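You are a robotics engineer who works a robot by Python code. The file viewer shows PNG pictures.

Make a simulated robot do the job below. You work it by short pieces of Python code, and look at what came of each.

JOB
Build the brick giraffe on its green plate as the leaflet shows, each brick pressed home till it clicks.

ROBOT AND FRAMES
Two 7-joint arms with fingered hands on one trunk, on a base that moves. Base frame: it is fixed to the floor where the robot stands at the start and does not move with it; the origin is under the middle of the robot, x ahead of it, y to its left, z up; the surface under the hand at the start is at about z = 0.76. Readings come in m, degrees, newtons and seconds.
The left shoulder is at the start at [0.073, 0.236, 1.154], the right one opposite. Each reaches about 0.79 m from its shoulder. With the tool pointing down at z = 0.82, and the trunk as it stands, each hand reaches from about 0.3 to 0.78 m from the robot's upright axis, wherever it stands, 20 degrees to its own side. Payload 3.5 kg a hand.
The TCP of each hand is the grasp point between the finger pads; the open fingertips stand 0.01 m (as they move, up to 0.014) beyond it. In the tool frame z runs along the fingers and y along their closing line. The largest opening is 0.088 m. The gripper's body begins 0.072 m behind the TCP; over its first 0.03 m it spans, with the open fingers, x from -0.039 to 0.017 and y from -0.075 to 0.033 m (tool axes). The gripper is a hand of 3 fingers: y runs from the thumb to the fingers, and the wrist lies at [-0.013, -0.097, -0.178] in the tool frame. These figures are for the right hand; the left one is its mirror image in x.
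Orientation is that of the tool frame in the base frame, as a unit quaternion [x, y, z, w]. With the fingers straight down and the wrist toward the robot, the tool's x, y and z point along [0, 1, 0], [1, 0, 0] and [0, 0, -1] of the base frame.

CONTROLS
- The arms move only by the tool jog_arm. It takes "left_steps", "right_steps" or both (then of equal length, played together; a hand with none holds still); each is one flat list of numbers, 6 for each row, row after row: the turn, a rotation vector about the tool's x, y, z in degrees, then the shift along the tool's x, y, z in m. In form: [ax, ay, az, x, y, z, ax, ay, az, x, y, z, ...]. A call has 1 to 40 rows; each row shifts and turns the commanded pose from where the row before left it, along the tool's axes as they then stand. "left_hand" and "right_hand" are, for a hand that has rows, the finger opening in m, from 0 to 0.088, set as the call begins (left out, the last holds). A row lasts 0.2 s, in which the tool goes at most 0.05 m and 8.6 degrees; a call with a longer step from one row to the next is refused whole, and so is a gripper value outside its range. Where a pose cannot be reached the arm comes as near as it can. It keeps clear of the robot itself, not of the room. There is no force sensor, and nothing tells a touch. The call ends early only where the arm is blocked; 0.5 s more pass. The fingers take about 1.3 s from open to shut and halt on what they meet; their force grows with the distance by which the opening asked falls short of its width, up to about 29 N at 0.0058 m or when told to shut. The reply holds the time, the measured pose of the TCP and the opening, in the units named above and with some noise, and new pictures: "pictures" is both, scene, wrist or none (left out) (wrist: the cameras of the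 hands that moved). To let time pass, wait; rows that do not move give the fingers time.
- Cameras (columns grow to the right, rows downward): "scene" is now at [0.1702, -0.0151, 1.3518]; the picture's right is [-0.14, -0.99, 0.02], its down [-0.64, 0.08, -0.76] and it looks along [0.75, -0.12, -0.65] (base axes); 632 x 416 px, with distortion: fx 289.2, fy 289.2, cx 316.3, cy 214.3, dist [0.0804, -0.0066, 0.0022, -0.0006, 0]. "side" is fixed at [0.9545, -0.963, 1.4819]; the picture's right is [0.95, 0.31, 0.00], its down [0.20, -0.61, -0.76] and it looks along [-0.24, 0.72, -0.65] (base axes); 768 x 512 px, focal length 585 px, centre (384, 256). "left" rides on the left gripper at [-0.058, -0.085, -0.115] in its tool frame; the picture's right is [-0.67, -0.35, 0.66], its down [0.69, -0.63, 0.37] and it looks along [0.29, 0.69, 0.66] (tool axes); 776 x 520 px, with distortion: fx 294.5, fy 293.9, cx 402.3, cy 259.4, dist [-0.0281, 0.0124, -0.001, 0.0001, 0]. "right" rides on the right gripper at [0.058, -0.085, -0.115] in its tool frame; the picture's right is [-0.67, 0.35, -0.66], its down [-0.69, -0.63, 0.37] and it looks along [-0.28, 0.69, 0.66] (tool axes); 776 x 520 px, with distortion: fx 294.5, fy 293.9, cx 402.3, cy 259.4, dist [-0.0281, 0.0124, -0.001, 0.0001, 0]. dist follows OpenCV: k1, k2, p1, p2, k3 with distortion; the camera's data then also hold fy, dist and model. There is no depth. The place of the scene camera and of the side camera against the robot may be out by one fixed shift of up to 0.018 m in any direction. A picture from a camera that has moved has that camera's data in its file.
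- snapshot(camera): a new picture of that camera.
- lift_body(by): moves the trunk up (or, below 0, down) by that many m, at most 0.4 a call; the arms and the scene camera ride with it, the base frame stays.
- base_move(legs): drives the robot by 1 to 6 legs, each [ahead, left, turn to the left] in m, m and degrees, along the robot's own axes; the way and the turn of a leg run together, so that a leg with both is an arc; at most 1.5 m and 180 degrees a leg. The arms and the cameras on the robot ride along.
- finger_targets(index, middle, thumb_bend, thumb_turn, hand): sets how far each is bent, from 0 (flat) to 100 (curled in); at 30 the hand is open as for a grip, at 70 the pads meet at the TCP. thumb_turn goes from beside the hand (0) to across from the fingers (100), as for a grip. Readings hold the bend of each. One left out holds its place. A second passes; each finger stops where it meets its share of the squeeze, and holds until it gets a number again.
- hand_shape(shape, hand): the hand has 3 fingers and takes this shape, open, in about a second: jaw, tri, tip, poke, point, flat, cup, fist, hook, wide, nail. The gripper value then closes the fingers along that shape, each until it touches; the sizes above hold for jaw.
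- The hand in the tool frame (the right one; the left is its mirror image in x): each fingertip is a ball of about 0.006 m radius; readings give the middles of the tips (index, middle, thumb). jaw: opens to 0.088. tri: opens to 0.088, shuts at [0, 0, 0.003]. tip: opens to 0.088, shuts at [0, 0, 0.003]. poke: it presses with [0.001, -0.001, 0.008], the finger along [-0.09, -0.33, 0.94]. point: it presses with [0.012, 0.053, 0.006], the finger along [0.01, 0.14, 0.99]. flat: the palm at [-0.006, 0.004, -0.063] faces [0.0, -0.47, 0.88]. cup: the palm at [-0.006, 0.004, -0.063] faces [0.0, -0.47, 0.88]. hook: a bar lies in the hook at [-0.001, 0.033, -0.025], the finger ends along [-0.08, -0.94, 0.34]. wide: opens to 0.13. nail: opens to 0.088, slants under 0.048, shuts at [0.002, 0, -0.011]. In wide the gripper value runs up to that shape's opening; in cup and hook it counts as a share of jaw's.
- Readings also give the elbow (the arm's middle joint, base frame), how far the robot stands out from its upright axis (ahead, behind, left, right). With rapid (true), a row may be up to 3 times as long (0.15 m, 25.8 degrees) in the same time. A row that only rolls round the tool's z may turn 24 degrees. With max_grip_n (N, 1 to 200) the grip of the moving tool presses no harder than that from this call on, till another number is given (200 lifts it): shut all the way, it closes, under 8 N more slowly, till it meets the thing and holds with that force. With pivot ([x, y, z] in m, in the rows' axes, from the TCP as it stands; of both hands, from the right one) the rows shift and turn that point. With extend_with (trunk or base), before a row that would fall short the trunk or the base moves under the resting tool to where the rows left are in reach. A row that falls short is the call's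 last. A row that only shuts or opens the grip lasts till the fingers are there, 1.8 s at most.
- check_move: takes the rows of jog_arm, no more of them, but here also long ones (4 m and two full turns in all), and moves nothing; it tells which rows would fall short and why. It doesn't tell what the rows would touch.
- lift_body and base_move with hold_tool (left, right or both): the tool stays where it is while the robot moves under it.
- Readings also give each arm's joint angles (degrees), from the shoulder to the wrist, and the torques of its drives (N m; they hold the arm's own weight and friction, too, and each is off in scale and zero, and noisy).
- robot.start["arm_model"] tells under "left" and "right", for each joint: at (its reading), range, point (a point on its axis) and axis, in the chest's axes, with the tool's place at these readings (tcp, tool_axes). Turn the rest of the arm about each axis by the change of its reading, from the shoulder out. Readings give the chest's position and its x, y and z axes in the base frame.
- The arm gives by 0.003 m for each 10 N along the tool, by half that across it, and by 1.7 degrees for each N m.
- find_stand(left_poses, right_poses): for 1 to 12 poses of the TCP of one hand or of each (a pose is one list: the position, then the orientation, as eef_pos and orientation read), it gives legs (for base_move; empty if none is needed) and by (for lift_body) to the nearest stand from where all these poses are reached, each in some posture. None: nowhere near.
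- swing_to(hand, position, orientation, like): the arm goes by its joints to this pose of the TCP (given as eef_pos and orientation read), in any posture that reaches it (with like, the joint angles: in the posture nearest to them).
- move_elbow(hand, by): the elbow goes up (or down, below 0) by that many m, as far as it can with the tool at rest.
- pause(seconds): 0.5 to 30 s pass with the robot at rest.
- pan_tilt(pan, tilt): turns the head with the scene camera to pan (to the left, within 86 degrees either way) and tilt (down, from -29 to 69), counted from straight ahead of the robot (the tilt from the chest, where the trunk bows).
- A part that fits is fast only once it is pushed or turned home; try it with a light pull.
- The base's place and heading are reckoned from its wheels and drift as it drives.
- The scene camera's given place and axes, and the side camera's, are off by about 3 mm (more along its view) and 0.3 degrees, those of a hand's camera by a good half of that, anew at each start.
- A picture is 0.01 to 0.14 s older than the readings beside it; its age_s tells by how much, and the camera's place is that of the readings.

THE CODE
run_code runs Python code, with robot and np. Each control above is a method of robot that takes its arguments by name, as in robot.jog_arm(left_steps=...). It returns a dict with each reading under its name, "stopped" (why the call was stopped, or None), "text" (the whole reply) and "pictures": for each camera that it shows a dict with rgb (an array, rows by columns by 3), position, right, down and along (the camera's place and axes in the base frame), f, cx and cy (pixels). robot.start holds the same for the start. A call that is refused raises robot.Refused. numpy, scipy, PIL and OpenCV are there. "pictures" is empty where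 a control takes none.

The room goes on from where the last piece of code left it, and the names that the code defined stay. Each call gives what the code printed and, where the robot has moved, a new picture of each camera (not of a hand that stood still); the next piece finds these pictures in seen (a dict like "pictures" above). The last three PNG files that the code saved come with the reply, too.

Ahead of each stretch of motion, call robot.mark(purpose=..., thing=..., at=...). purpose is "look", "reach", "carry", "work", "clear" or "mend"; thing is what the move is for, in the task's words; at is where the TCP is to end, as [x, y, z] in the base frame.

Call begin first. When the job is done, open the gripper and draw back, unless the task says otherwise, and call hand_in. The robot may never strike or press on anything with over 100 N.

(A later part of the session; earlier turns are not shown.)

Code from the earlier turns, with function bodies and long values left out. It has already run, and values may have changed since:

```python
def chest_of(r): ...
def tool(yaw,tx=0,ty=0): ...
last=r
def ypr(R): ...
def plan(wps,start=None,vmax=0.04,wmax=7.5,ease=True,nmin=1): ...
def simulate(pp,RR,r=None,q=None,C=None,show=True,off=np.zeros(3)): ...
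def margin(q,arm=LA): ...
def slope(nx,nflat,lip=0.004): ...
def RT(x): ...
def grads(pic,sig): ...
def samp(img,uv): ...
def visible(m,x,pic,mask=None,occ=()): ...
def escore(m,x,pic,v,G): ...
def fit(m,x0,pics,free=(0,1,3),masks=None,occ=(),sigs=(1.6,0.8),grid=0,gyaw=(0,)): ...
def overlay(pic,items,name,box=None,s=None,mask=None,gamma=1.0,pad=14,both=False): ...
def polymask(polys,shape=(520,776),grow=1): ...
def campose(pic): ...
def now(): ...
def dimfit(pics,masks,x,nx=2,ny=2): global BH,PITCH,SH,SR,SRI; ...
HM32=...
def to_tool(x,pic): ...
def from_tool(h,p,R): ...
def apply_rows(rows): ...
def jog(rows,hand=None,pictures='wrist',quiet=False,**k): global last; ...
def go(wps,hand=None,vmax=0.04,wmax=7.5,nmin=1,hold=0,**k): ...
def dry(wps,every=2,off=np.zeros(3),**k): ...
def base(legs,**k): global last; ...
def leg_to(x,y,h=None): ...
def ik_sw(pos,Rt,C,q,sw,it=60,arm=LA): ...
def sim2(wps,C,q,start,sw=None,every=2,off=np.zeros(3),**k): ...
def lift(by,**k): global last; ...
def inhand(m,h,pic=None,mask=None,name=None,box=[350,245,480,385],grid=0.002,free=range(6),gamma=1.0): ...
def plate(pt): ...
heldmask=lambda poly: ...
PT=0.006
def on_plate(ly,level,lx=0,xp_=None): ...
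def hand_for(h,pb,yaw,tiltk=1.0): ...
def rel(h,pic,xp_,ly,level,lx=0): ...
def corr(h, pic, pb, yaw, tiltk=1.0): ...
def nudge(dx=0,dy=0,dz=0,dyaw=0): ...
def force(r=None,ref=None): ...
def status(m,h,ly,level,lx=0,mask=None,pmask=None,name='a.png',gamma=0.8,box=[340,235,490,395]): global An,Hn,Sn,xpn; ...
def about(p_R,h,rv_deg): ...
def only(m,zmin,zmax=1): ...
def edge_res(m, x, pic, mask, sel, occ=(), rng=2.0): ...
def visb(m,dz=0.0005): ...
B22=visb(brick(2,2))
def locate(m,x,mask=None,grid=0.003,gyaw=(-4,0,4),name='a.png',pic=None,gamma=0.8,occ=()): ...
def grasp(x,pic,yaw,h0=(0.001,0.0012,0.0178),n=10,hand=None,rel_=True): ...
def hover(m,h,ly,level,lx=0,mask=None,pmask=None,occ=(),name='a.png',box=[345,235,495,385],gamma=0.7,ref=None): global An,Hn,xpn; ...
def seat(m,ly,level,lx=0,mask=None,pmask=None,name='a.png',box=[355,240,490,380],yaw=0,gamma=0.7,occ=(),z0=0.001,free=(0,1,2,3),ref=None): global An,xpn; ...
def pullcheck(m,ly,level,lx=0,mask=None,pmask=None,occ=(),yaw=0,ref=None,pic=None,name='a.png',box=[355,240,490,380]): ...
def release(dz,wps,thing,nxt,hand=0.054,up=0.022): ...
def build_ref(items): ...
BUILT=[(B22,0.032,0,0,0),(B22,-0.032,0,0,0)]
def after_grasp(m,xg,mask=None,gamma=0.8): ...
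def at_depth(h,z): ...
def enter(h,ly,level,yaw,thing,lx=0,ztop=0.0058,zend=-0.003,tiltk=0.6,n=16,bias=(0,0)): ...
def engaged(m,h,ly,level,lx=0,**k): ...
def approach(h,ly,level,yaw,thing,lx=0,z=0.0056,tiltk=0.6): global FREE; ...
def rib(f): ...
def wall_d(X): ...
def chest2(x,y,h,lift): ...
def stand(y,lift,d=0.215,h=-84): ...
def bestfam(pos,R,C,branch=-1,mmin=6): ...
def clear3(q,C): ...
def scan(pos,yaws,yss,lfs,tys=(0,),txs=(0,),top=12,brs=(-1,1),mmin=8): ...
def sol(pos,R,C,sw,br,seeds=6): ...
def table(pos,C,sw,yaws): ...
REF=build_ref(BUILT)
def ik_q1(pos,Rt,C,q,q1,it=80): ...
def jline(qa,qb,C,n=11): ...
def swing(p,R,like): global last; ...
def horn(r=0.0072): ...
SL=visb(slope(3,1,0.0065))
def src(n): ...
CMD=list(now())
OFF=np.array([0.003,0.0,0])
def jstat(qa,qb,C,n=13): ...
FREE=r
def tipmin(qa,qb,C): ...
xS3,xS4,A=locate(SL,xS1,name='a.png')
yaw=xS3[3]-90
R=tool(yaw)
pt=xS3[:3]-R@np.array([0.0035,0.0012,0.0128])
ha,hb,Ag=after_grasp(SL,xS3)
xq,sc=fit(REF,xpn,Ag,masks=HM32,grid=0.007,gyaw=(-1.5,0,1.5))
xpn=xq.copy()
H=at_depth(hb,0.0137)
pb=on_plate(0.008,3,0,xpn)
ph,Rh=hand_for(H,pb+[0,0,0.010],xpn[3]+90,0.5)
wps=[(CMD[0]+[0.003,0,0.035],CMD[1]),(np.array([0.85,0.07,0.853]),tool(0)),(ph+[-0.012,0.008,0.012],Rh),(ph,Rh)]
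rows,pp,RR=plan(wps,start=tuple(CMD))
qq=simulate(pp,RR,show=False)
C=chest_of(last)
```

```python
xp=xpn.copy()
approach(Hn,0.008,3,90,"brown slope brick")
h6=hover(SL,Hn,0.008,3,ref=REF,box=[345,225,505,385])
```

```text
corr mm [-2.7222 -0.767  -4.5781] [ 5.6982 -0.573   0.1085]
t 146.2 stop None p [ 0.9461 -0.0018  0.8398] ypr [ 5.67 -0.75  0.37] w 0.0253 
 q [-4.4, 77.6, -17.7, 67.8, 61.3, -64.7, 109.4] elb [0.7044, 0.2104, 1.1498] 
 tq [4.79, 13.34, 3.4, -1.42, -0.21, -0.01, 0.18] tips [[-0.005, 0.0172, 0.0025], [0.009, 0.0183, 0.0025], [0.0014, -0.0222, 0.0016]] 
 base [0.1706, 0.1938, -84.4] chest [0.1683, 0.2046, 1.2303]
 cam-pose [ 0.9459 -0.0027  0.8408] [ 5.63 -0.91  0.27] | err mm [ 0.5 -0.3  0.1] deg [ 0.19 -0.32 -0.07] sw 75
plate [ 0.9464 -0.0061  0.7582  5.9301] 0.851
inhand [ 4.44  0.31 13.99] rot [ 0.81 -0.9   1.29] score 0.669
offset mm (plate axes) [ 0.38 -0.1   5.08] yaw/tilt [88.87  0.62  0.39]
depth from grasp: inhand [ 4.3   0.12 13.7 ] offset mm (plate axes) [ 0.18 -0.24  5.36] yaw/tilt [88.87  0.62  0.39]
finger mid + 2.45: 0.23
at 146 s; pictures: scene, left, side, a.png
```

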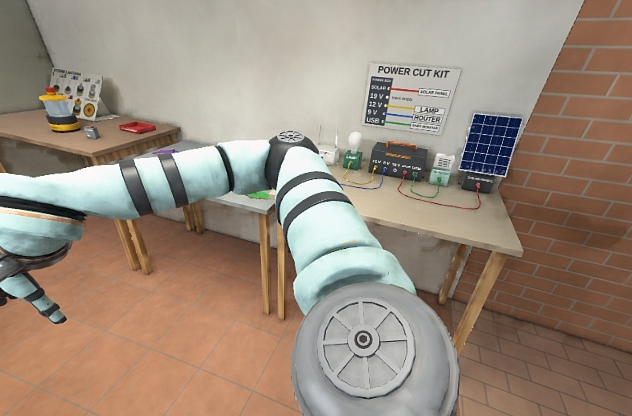

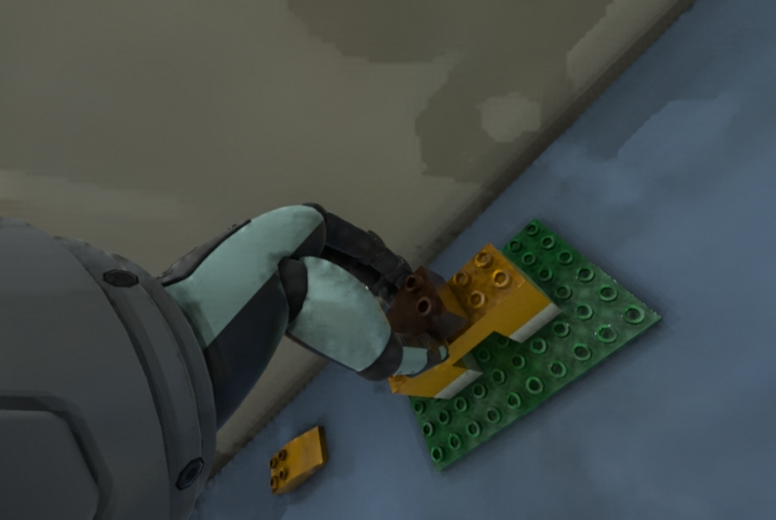

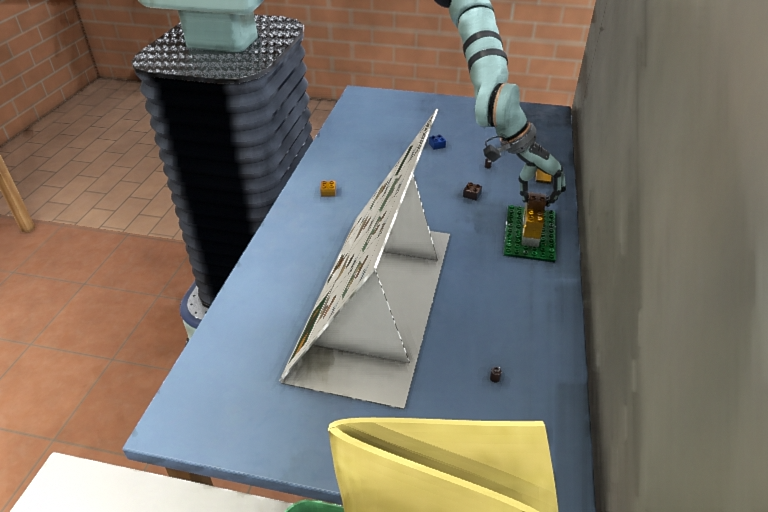

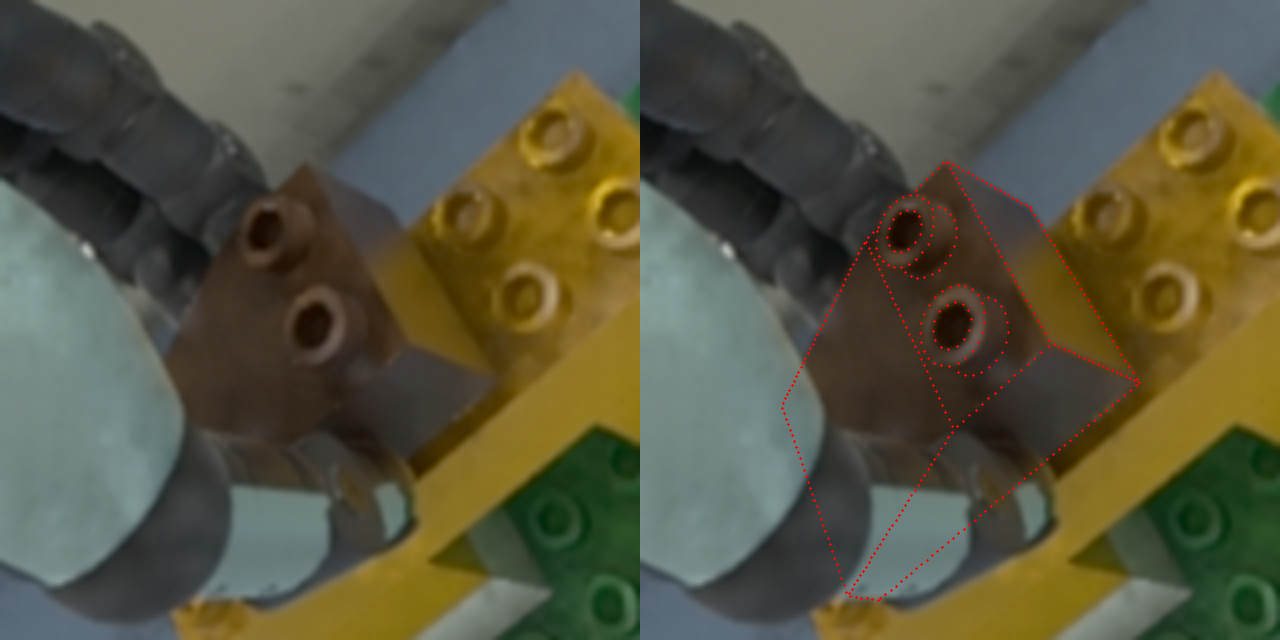

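```python
robot.mark(purpose="work",thing="brown slope brick",at=list(map(float,CMD[0]-[0,0,0.008])))
r=go([nudge(-0.1,0.15,-0.8,0.6),nudge(-0.1,0.15,-8,0.6)],vmax=0.003)
print('force',np.round(force(ref=FREE),1))
h6=engaged(SL,Hn,0.008,3,ref=REF,box=[345,225,505,385])
```

```text
t 147.1 stop None p [ 0.9457 -0.0027  0.8368] ypr [ 6.32 -0.75  0.36] w 0.0254 
 q [-3.3, 76.6, -18.1, 66.6, 60.8, -64.9, 109.4] elb [0.7022, 0.2084, 1.1476] 
 tq [3.81, 8.78, 1.42, -0.93, 0.53, 0.23, 0.06] tips [[-0.005, 0.0172, 0.0025], [0.009, 0.0183, 0.0025], [0.0001, -0.0215, 0.0015]] 
 base [0.1706, 0.1939, -84.4] chest [0.1679, 0.2051, 1.2313]
 cam-pose [ 0.9463 -0.0023  0.8379] [ 6.22 -0.89  0.23] | err mm [ 1.  -0.   5.1] deg [ 0.15 -0.3  -0.08] sw 76
force [-1.2  2.   9.9]
plate [ 0.9473 -0.006   0.7586  5.8403] 0.843
inhand [ 4.71  0.56 13.07] rot [0.37 0.48 0.88] score 0.632
offset mm (plate axes) [0.04 0.56 2.66] yaw/tilt [90.02 -0.71 -0.01]
depth from grasp: inhand [ 5.02  0.98 13.7 ] offset mm (plate axes) [0.47 0.87 2.04] yaw/tilt [90.02 -0.71 -0.01]
finger mid + 2.45: 0.58
  if z=4.5: xy [-1.24 -0.38] in hand [ 3.78 -0.69 11.2 ]
  if z=3.5: xy [-0.55  0.13] in hand [ 4.28 -0.01 12.22]
  if z=2.5: xy [0.15 0.64] in hand [ 4.79  0.67 13.23]
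at 147 s; pictures: scene, left, side, a.png
```

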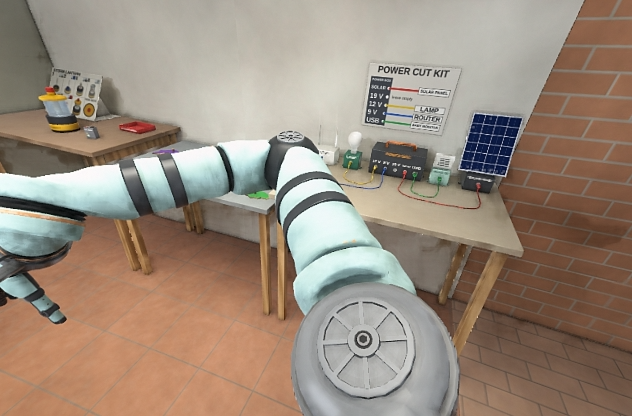

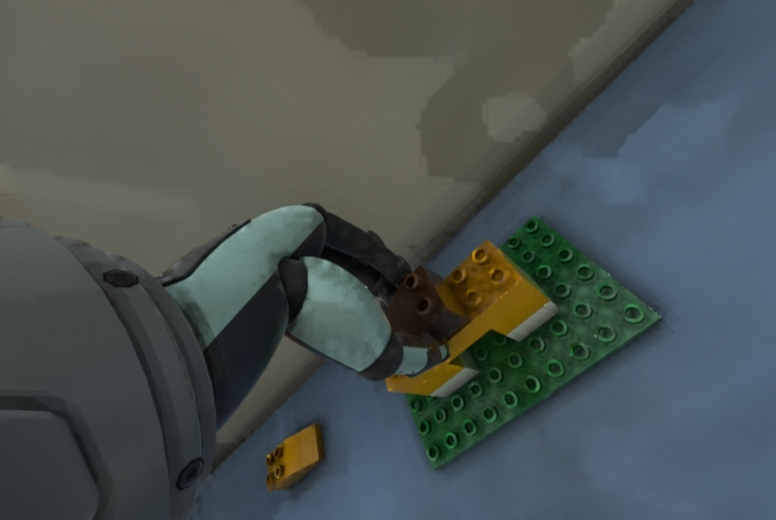

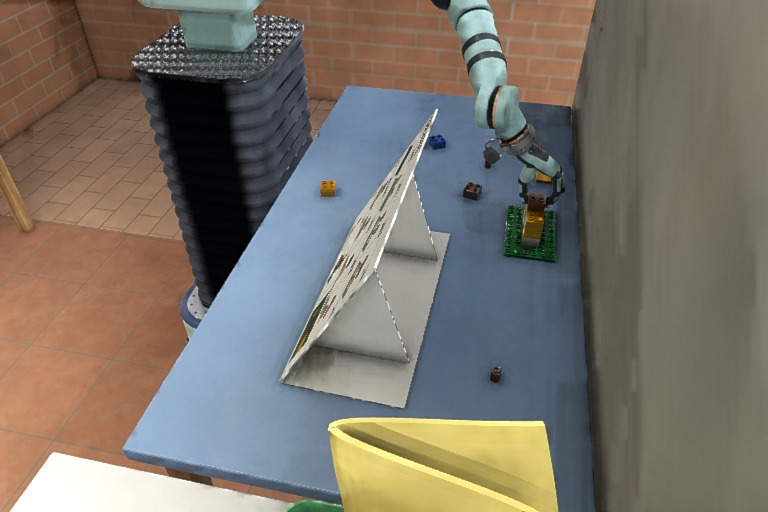

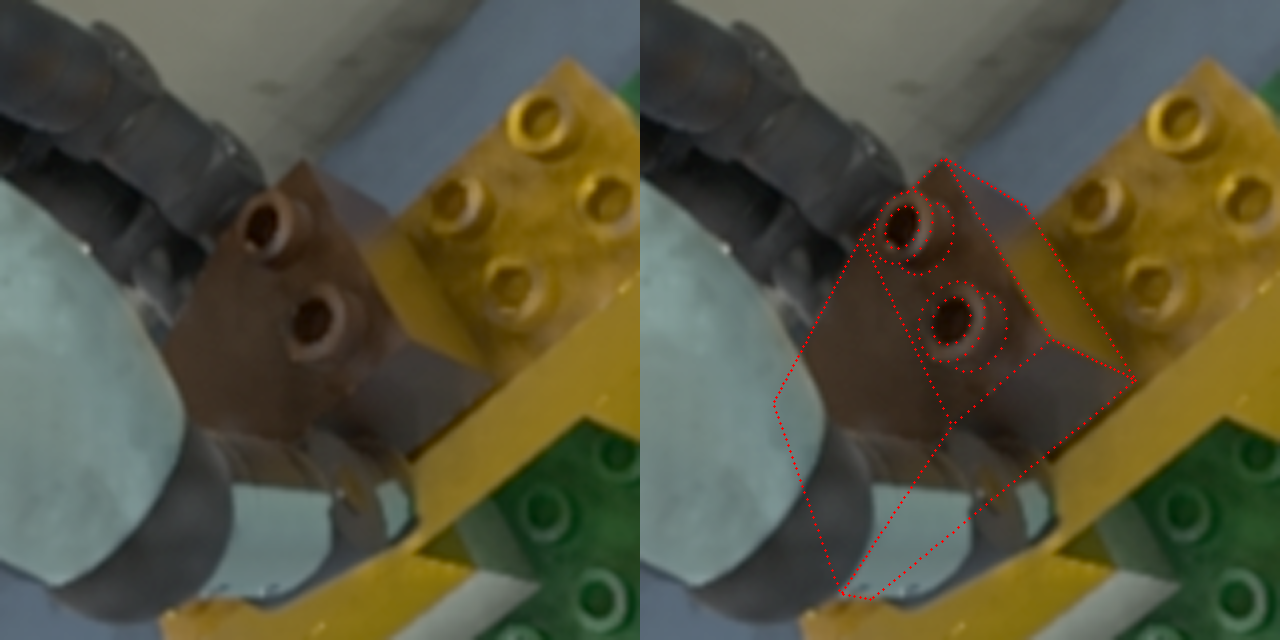

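```python
robot.mark(purpose="work",thing="brown slope brick",at=list(map(float,CMD[0]-[0,0,0.012])))
r=go([nudge(0,0,-12)],vmax=0.004,hand=0,max_grip_n=22,hold=1)
print('force',np.round(force(ref=FREE),1))
x0=seat(SL,0.008,3,ref=REF,yaw=90,box=[345,225,505,385])
```

```text
t 148.7 stop None p [ 0.9467 -0.0027  0.8271] ypr [ 6.16 -0.66  0.13] w 0.0239 
 q [-2.3, 75.1, -18.7, 64.8, 59.6, -63.9, 108.7] elb [0.6992, 0.2045, 1.1398] 
 tq [2.37, 5.91, 0.24, -0.65, 0.95, 0.43, 0.12] tips [[-0.0062, 0.0174, 0.0025], [0.0104, 0.0178, 0.0019], [0.0002, -0.0208, 0.0021]] 
 base [0.1706, 0.1938, -84.4] chest [0.1673, 0.2053, 1.2313]
 cam-pose [ 0.9459 -0.0017  0.8282] [ 6.26 -0.88  0.13] | err mm [0.6 0.5 7.4] deg [ 0.05 -0.31 -0.04] sw 77
force [-0.8  1.8 15.1]
plate [ 0.9472 -0.0053  0.7583  5.8016  0.      0.    ] 0.851
  top z [ 0.    0.   -0.27  0.    0.    0.  ] 0.615
  z+tilt [ 0.    0.   -0.62  0.    0.73  0.16] 0.592
  free [ 1.22  1.25 -1.65 -0.17 -0.61 -0.27] 0.613
  in hand if seated [4.33 0.89 6.29]
at 149 s; pictures: scene, left, side, a.png
```

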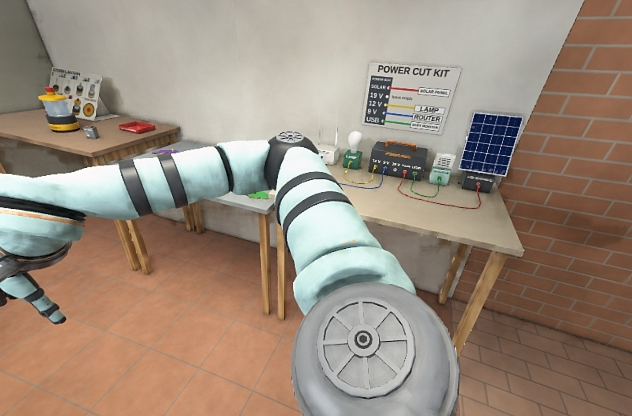

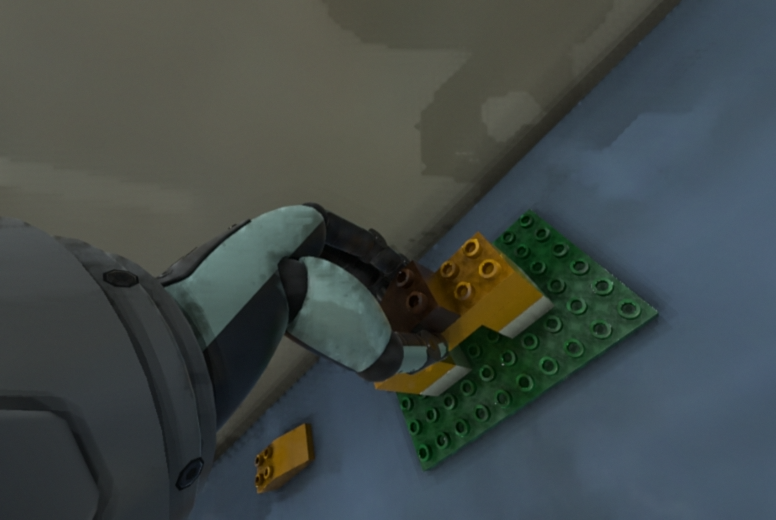

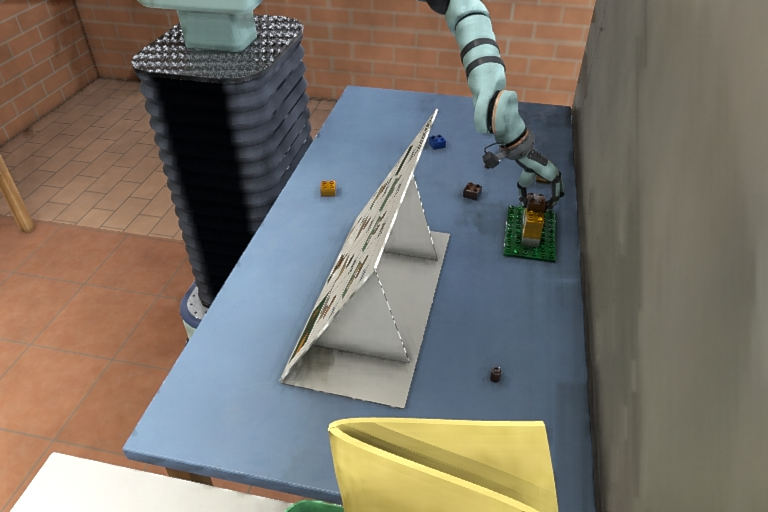

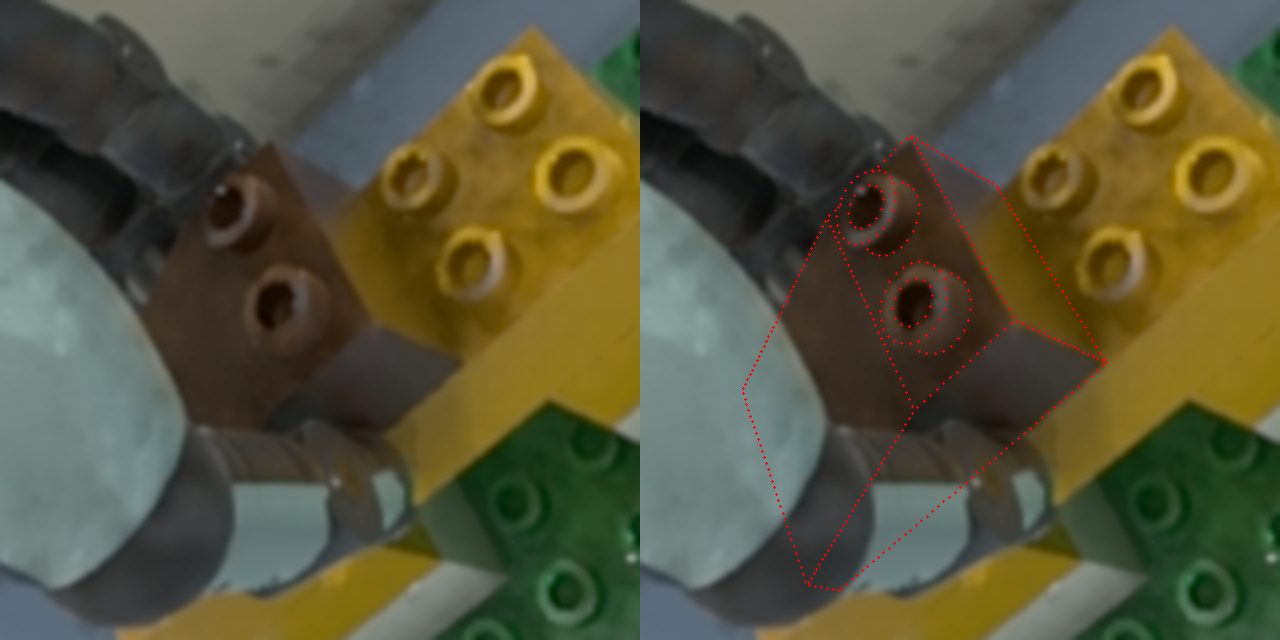

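```python
robot.mark(purpose="work",thing="brown slope brick",at=list(map(float,CMD[0]+[0,0,0.012])))
r=go([nudge(0,0,12.0)],vmax=0.005,hand=0,max_grip_n=14)
print('force',np.round(force(ref=FREE),1))
xq=pullcheck(SL,0.008,3,ref=REF,yaw=90,box=[345,225,505,385])
```

```text
t 150.5 stop None p [ 0.9455 -0.0015  0.8321] ypr [ 6.32 -0.33  0.14] w 0.0236 
 q [-3.8, 76.5, -17.9, 66.8, 60.8, -64.5, 109.4] elb [0.7012, 0.2094, 1.1485] 
 tq [5.02, 14.12, 3.82, -1.35, -0.27, 0.04, 0.21] tips [[-0.0057, 0.017, 0.0042], [0.0088, 0.0175, 0.0027], [-0.0002, -0.0206, 0.0025]] 
 base [0.1706, 0.1938, -84.4] chest [0.1686, 0.2046, 1.2309]
 cam-pose [ 0.9457 -0.0006  0.8332] [ 6.25 -0.57  0.27] | err mm [0.4 1.6 0.5] deg [ 0.16  0.02 -0.05] sw 76
force [ 0.7 -0.3 -2. ]
plate rose mm 2.5 [ 0.9459 -0.004   0.7608  5.6944  0.7475  0.2861] 0.855
  top z [ 0.    0.   -0.13  0.    0.    0.  ] 0.594
  z+tilt [ 0.    0.   -0.14  0.    0.55 -0.34] 0.604
at 151 s; pictures: scene, left, side, a.png
```

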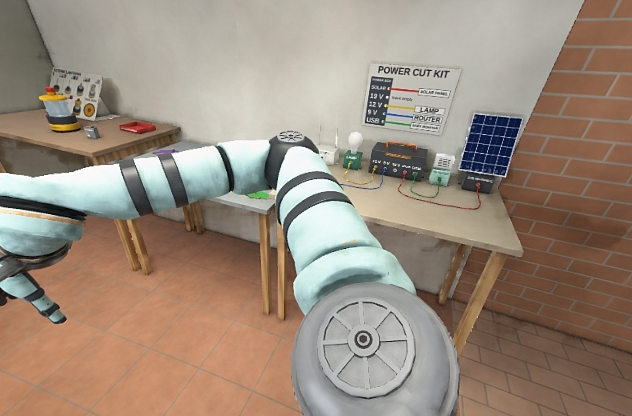

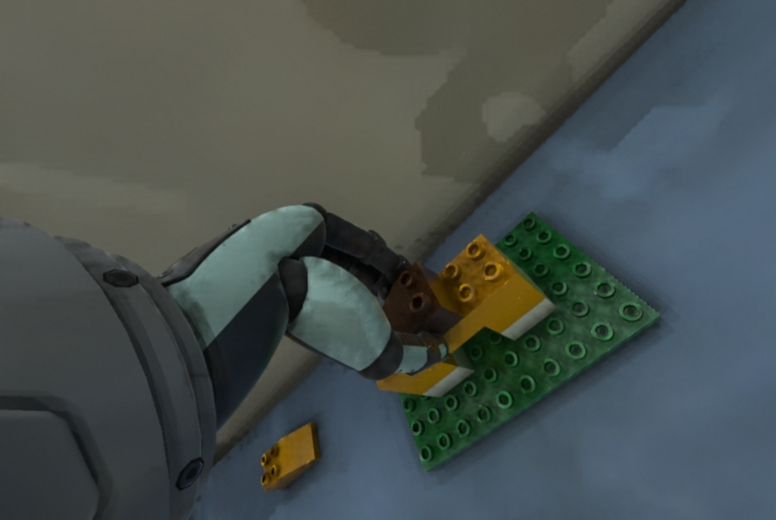

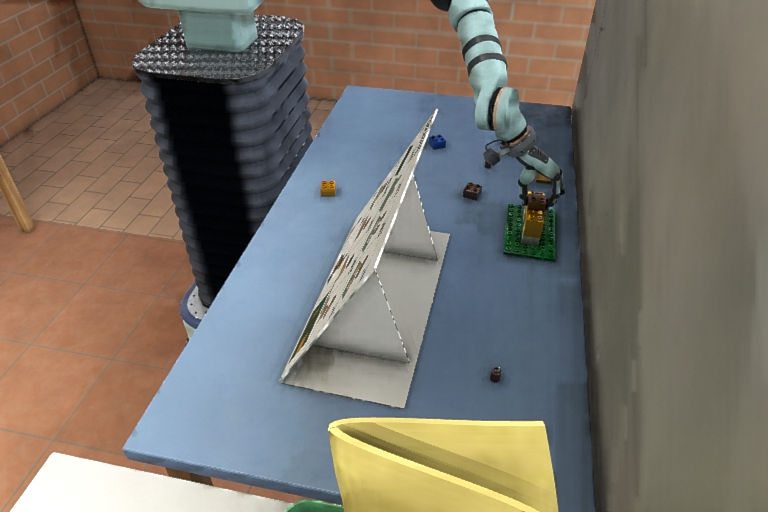

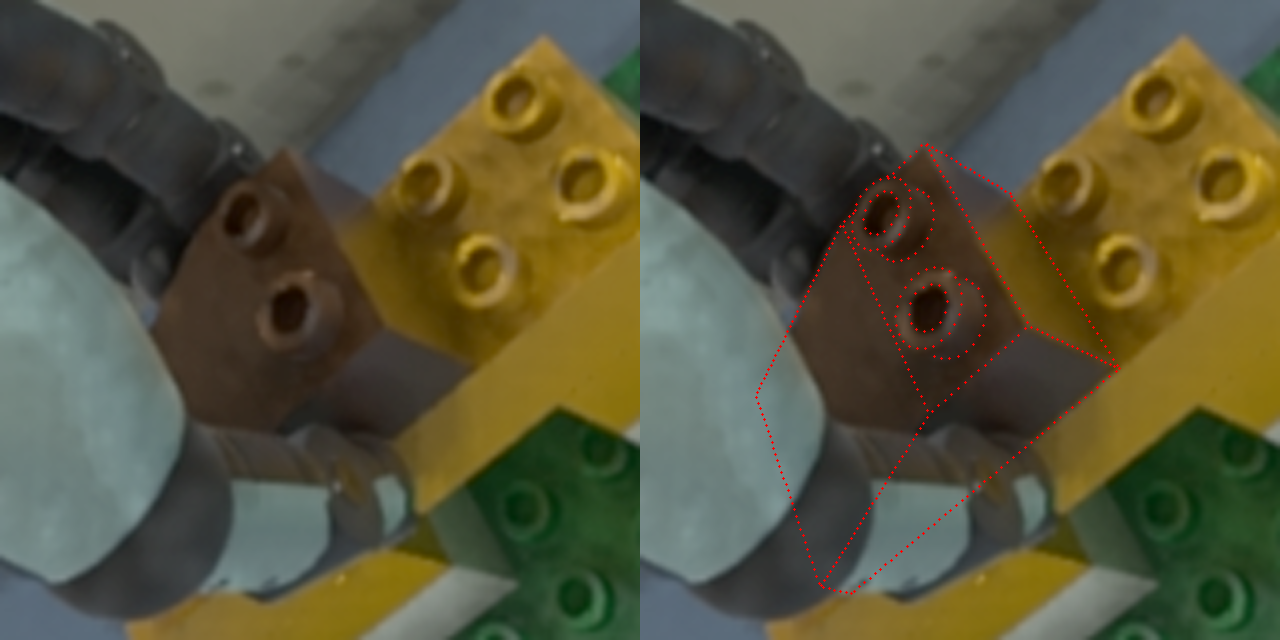

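```python
BUILT.append((SL,0.008,3,90,0));REF=build_ref(BUILT)
xb1=np.array([0.811,0.090,0.758,-8.5,0,0])
Rg=tool(-8.5);pg=xb1[:3]-Rg@np.array([0.001,0.0012,0.0178])
wps=[(np.array([0.88,0.06,0.862]),tool(-2)),(pg+[0.004,-0.002,0.05],Rg),(pg+[0,0,0.03],Rg)]
r=release(3.3,wps,"brown slope brick","brown 2x2 brick",up=0.034)
xg,xg2,A=locate(B22,xb1)
```

```text
cam-pose [ 0.9457 -0.0015  0.8304] [ 6.23 -0.64  0.18] | err mm [0.4 0.7 1. ] deg [ 0.08 -0.06 -0.07] sw 76
t 154.5 stop None p [0.8101 0.0881 0.8074] ypr [-8.35  0.07 -0.09] w 0.054 
 q [-42.6, 82.7, -7.8, 105.1, 35.0, -57.7, 136.7] elb [0.693, 0.3007, 1.2089] 
 tq [0.07, 8.35, 2.83, -0.8, -0.15, -0.1, 0.22] tips [[-0.006, 0.0329, 0.0041], [0.0091, 0.0329, 0.0033], [0.0003, -0.0333, 0.0034]] 
 base [0.1706, 0.1938, -84.4] chest [0.1698, 0.2028, 1.2286]
 cam-pose [0.8103 0.0903 0.8074] [-8.52 -0.02 -0.07] | err mm [0.6 1.1 1.6] deg [-0.08 -0.01 -0.02] sw 52
z fixed [ 0.8096  0.0917  0.758  -8.3217] 0.772
z free  [ 0.8101  0.0919  0.7573 -8.4153] 0.798
at 154 s; pictures: scene, left, side, a.png
```

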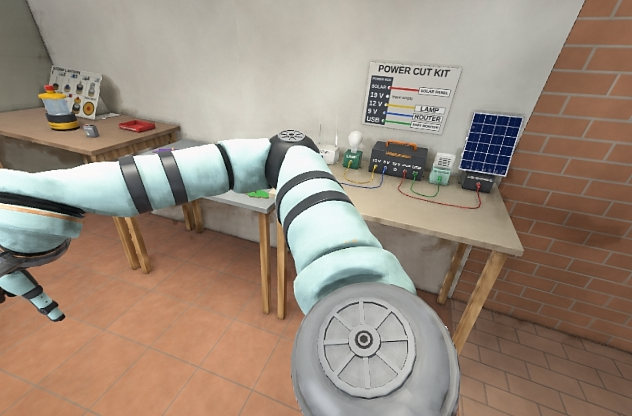

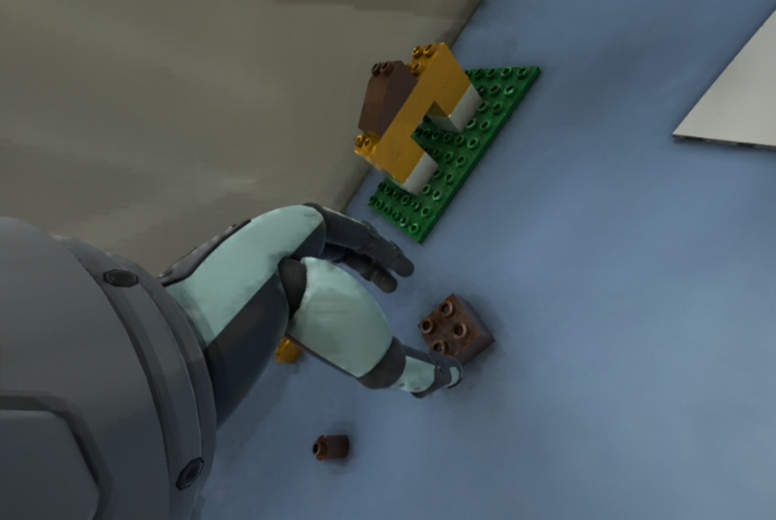

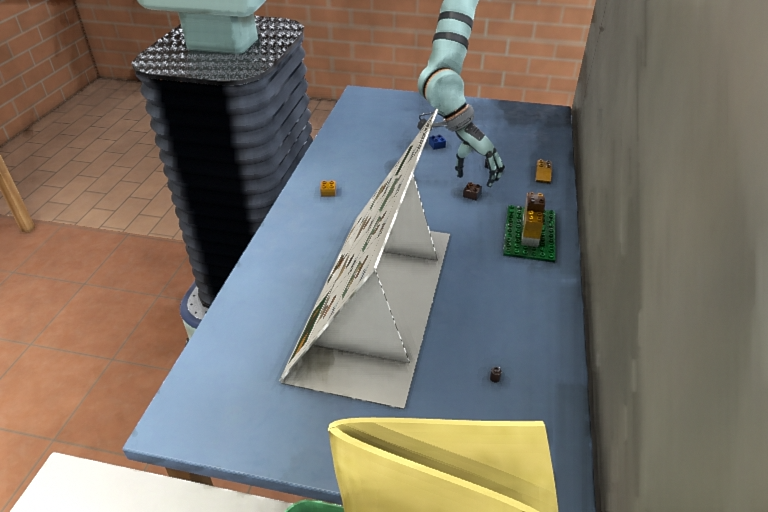

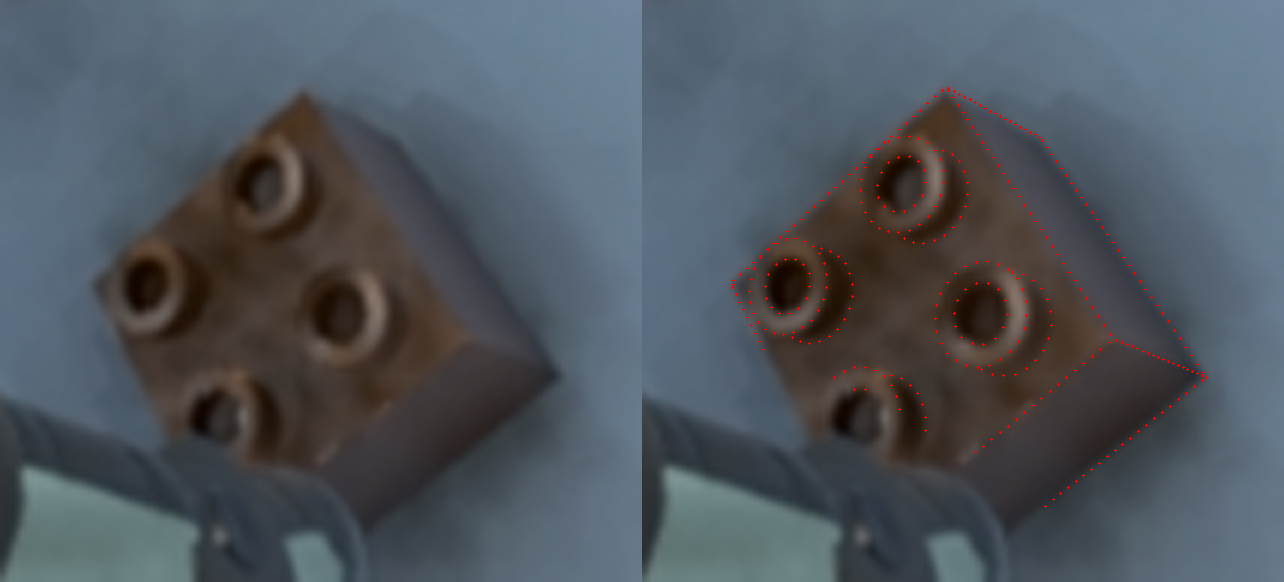

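```python
robot.mark(purpose="reach",thing="brown 2x2 brick",at=list(map(float,xg[:3]+[0,0,0.0175])))
r=grasp(xg,A,xg[3],h0=(0.002,0.0012,0.0172),n=12)
ha,hb,Ag=after_grasp(B22,xg)
xq,sc=fit(REF,xpn,Ag,masks=HM32,grid=0.003,gyaw=(0,));print(xq,sc,xpn)
overlay(Ag,[(REF,xq)],'b.png',both=True,gamma=0.7)
```

```text
cam-pose [0.8078 0.09   0.7753] [-8.38 -0.   -0.21] | err mm [-0.1  0.6  0.9] deg [-0.21  0.03 -0.06] sw 57
t 157.2 stop None p [0.8077 0.0887 0.775 ] ypr [-8.35  0.15 -0.17] w 0.0275 
 q [-36.1, 76.4, -12.6, 100.7, 31.7, -58.1, 133.9] elb [0.6837, 0.3044, 1.1687] 
 tq [0.08, 9.2, 2.74, -0.4, -0.24, -0.07, 0.19] tips [[-0.0045, 0.0157, 0.0032], [0.0111, 0.0184, 0.0027], [0.0002, -0.022, 0.0015]] 
 base [0.1706, 0.1938, -84.4] chest [0.1697, 0.203, 1.2286]
 cam-pose [0.808  0.0902 0.7755] [-8.39 -0.04 -0.21] | err mm [0.1 0.9 1.1] deg [-0.22 -0.01 -0.07] sw 57
z fixed [ 0.8091  0.0917  0.758  -7.7011] 0.745
z free  [ 0.8091  0.0917  0.7579 -7.6983] 0.768
zfix [ 1.69  0.88 17.53] zfree [ 1.73  0.94 17.61] finger y -0.02
[ 0.9472 -0.0058  0.7583  5.7965  0.      0.    ] 0.7299336332064995 [ 0.9472 -0.0053  0.7583  5.8016  0.      0.    ]
at 157 s; pictures: scene, left, side, a.png, b.png
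```

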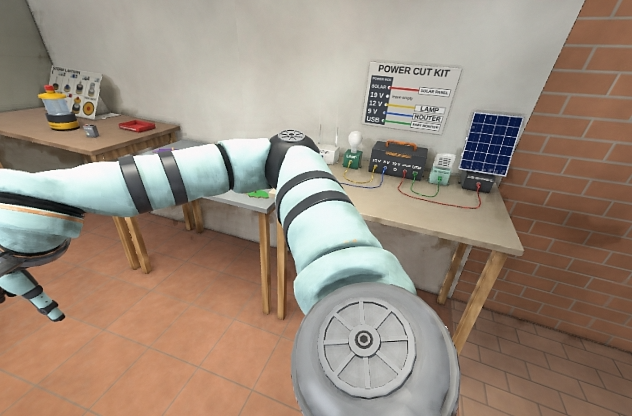

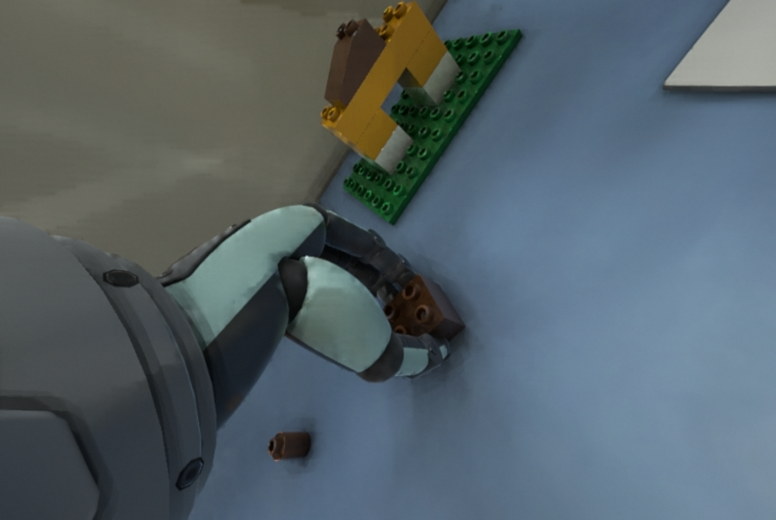

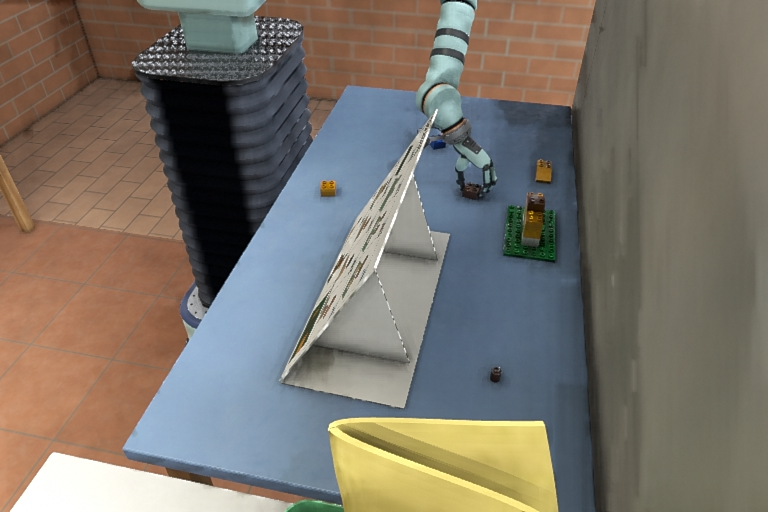

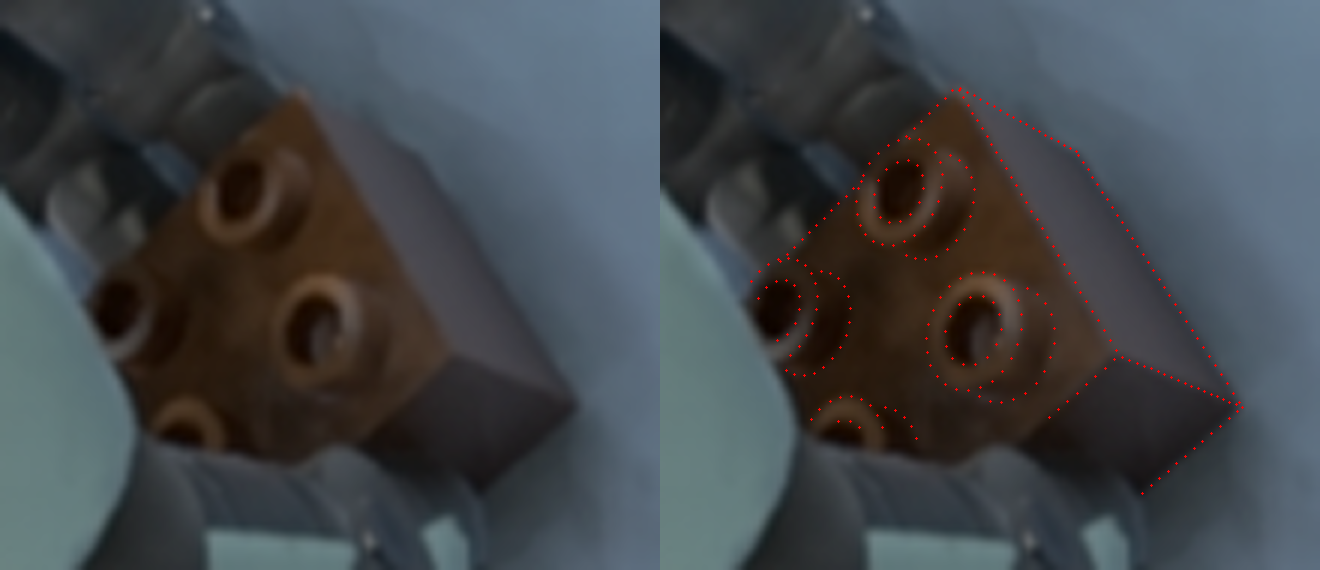

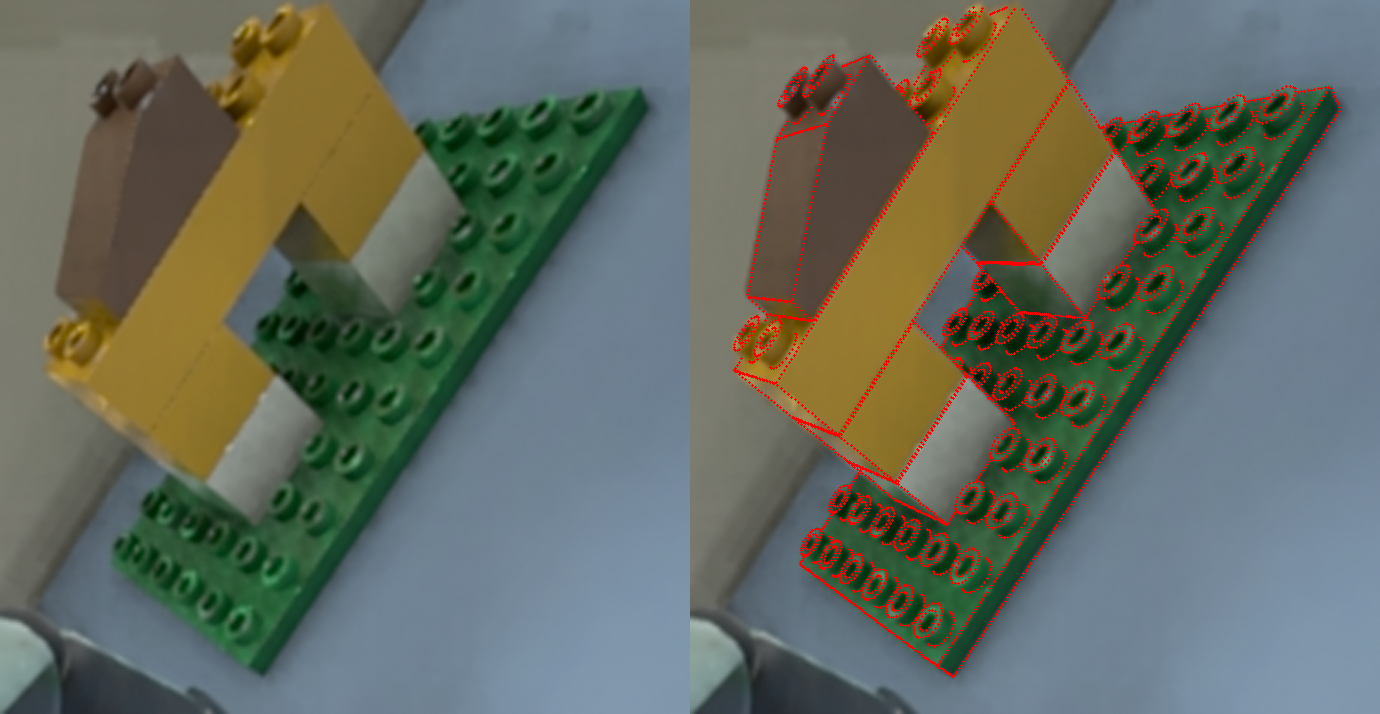

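```python
xpn=xq.copy();xp=xq.copy()
H=at_depth(hb,0.0172)
pb=on_plate(-0.032-0.004,3,0,xpn);ph,Rh=hand_for(H,pb+[0,0,0.010],xpn[3],0.5);print(pb,ph,ypr(Rh))
wps=[(CMD[0]+[0.003,0,0.035],CMD[1]),(np.array([0.875,0.05,0.868]),tool(-3)),(ph+[-0.012,0.001,0.026],Rh),(ph+[-0.001,0,0.012],Rh),(ph,Rh)]
def clr(wps,**k):
    rows,pp,RR=plan(wps,start=tuple(CMD),**k);qq=simulate(pp,RR,show=False);C=chest_of(last)
    c=np.round(np.min([clear3(q_,(C[0],C[1]+OFF)) for q_ in qq],0),3);print('clear',c,'margin %.0f'%min(margin(q_) for q_ in qq),'end q',np.round(qq[-1]),len(rows));return c,pp
c,pp=clr(wps);print(np.round(pp,3))
assert c.min()>0.02
robot.mark(purpose="carry",thing="brown 2x2 brick",at=list(map(float,ph)))
r=go(wps,vmax=0.036)
h6=hover(B22,H,-0.032,3,ref=REF,box=[345,225,505,385])
```

```text
[ 0.9508 -0.0416  0.8219] [ 0.9503 -0.0432  0.8491] [ 5.104  -0.0185 -0.1065]
clear [0.042 0.049 0.031] margin 19 end q [  6.  75. -22.  62.  63. -68. 105.] 9
[[ 0.808  0.089  0.774]
 [ 0.809  0.089  0.794]
 [ 0.819  0.086  0.827]
 [ 0.842  0.073  0.85 ]
 [ 0.868  0.056  0.866]
 [ 0.89   0.029  0.871]
 [ 0.907 -0.002  0.873]
 [ 0.925 -0.032  0.875]
 [ 0.949 -0.043  0.861]
 [ 0.95  -0.043  0.849]]
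t 159.6 stop None p [ 0.9493 -0.0428  0.8493] ypr [ 4.78  0.01 -0.32] w 0.0271 
 q [5.8, 74.5, -20.8, 60.8, 62.2, -66.7, 104.1] elb [0.7009, 0.1786, 1.1449] 
 tq [6.33, 13.4, 3.06, -1.0, -0.25, 0.02, 0.17] tips [[-0.0034, 0.0161, 0.0027], [0.0111, 0.0184, 0.0027], [0.0002, -0.022, 0.0015]] 
 base [0.1706, 0.1938, -84.4] chest [0.1692, 0.2048, 1.2332]
 cam-pose [ 0.9517 -0.0427  0.8495] [ 4.71 -0.13 -0.26] | err mm [1.4 0.5 0.4] deg [-0.15 -0.12 -0.39] sw 82
plate [ 0.9479 -0.0059  0.7581  5.7845] 0.804
inhand [ 1.72 -0.22 16.42] rot [88.35 -0.98  0.72] score 0.708
offset mm (plate axes) [-0.04 -3.36 11.41] yaw/tilt [0.57 0.86 0.45]
depth from grasp: inhand [ 2.08  0.28 17.2 ] offset mm (plate axes) [ 0.48 -3.01 10.62] yaw/tilt [0.57 0.86 0.45]
finger mid + 2.45: 0.08
at 160 s; pictures: scene, left, side, a.png
```

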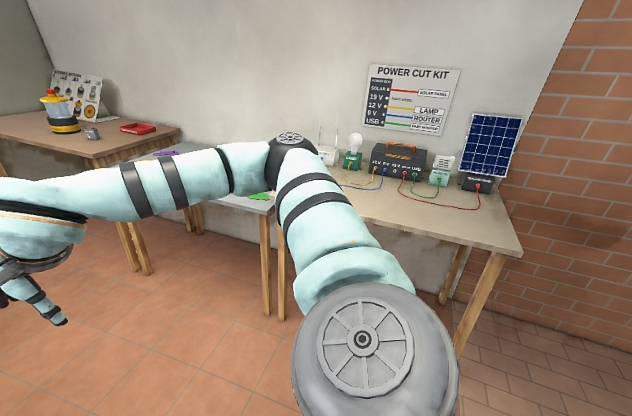

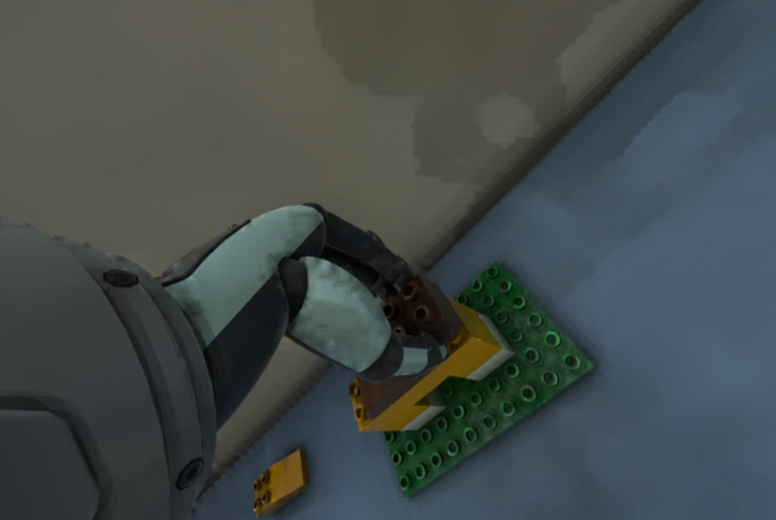

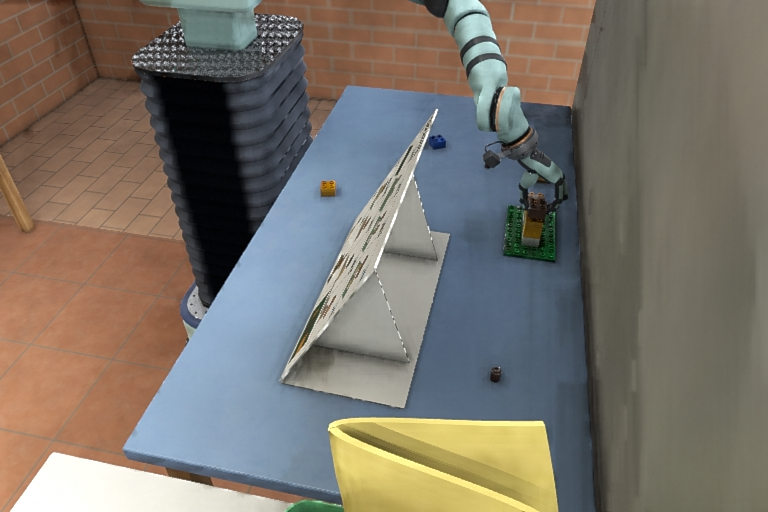

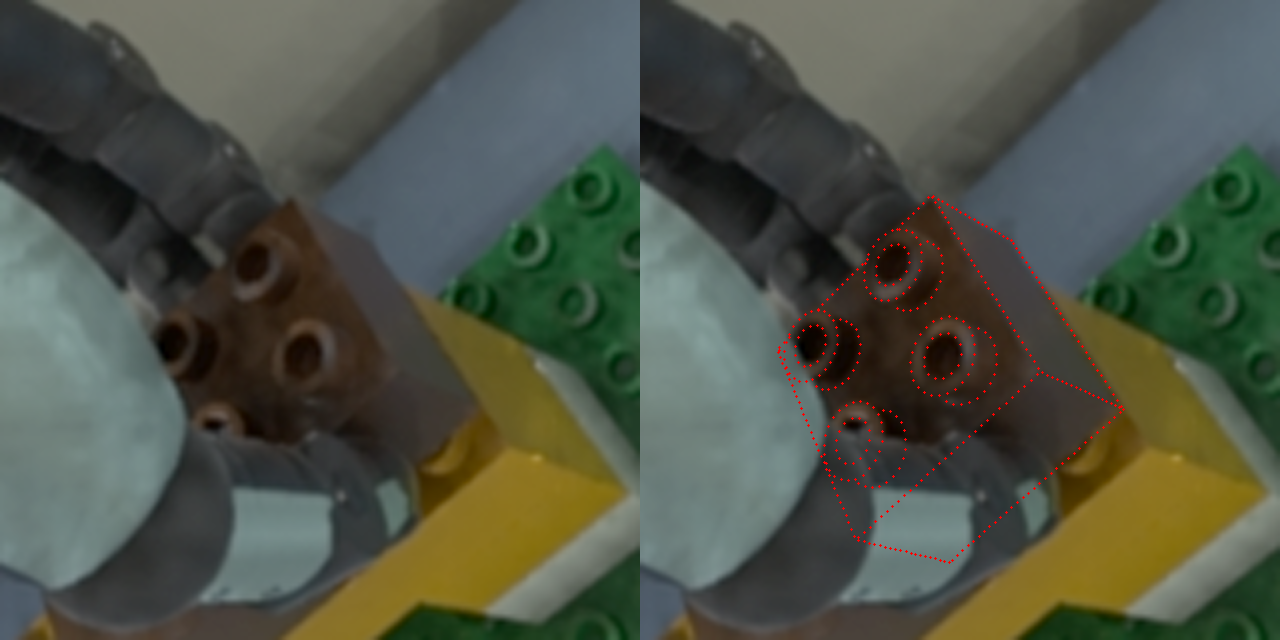

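```python
Hn=at_depth(Hn,0.0169);xp=xpn.copy()
approach(Hn,-0.0324,3,0,"brown 2x2 brick")
h6=hover(B22,Hn,-0.032,3,ref=REF,box=[345,225,505,385])
```

```text
corr mm [-0.7165  2.7364 -5.3199] [ 4.5343 -0.4904 -0.262 ]
t 160.8 stop None p [ 0.9494 -0.0409  0.8443] ypr [ 4.78 -0.32 -0.01] w 0.0271 
 q [5.5, 74.2, -21.0, 60.9, 61.0, -66.3, 104.9] elb [0.7007, 0.179, 1.1424] 
 tq [6.65, 13.16, 3.22, -1.31, -0.21, 0.04, 0.14] tips [[-0.0034, 0.0161, 0.0027], [0.0111, 0.0184, 0.0027], [0.0002, -0.022, 0.0015]] 
 base [0.1706, 0.1938, -84.4] chest [0.1694, 0.2045, 1.2331]
 cam-pose [ 0.9511 -0.0394  0.8458] [ 4.64 -0.63 -0.09] | err mm [1.6 1.1 2.1] deg [ 0.19 -0.12  0.11] sw 82
plate [ 0.9479 -0.0053  0.7596  5.691 ] 0.815
inhand [ 2.07  0.45 17.03] rot [88.53 -0.46  0.75] score 0.719
offset mm (plate axes) [ 0.49 -0.18  5.58] yaw/tilt [ 0.41 -0.16  0.64]
depth from grasp: inhand [ 2.01  0.36 16.9 ] offset mm (plate axes) [ 0.4  -0.24  5.71] yaw/tilt [ 0.41 -0.16  0.64]
finger mid + 2.45: 0.08
at 161 s; pictures: scene, left, side, a.png
```

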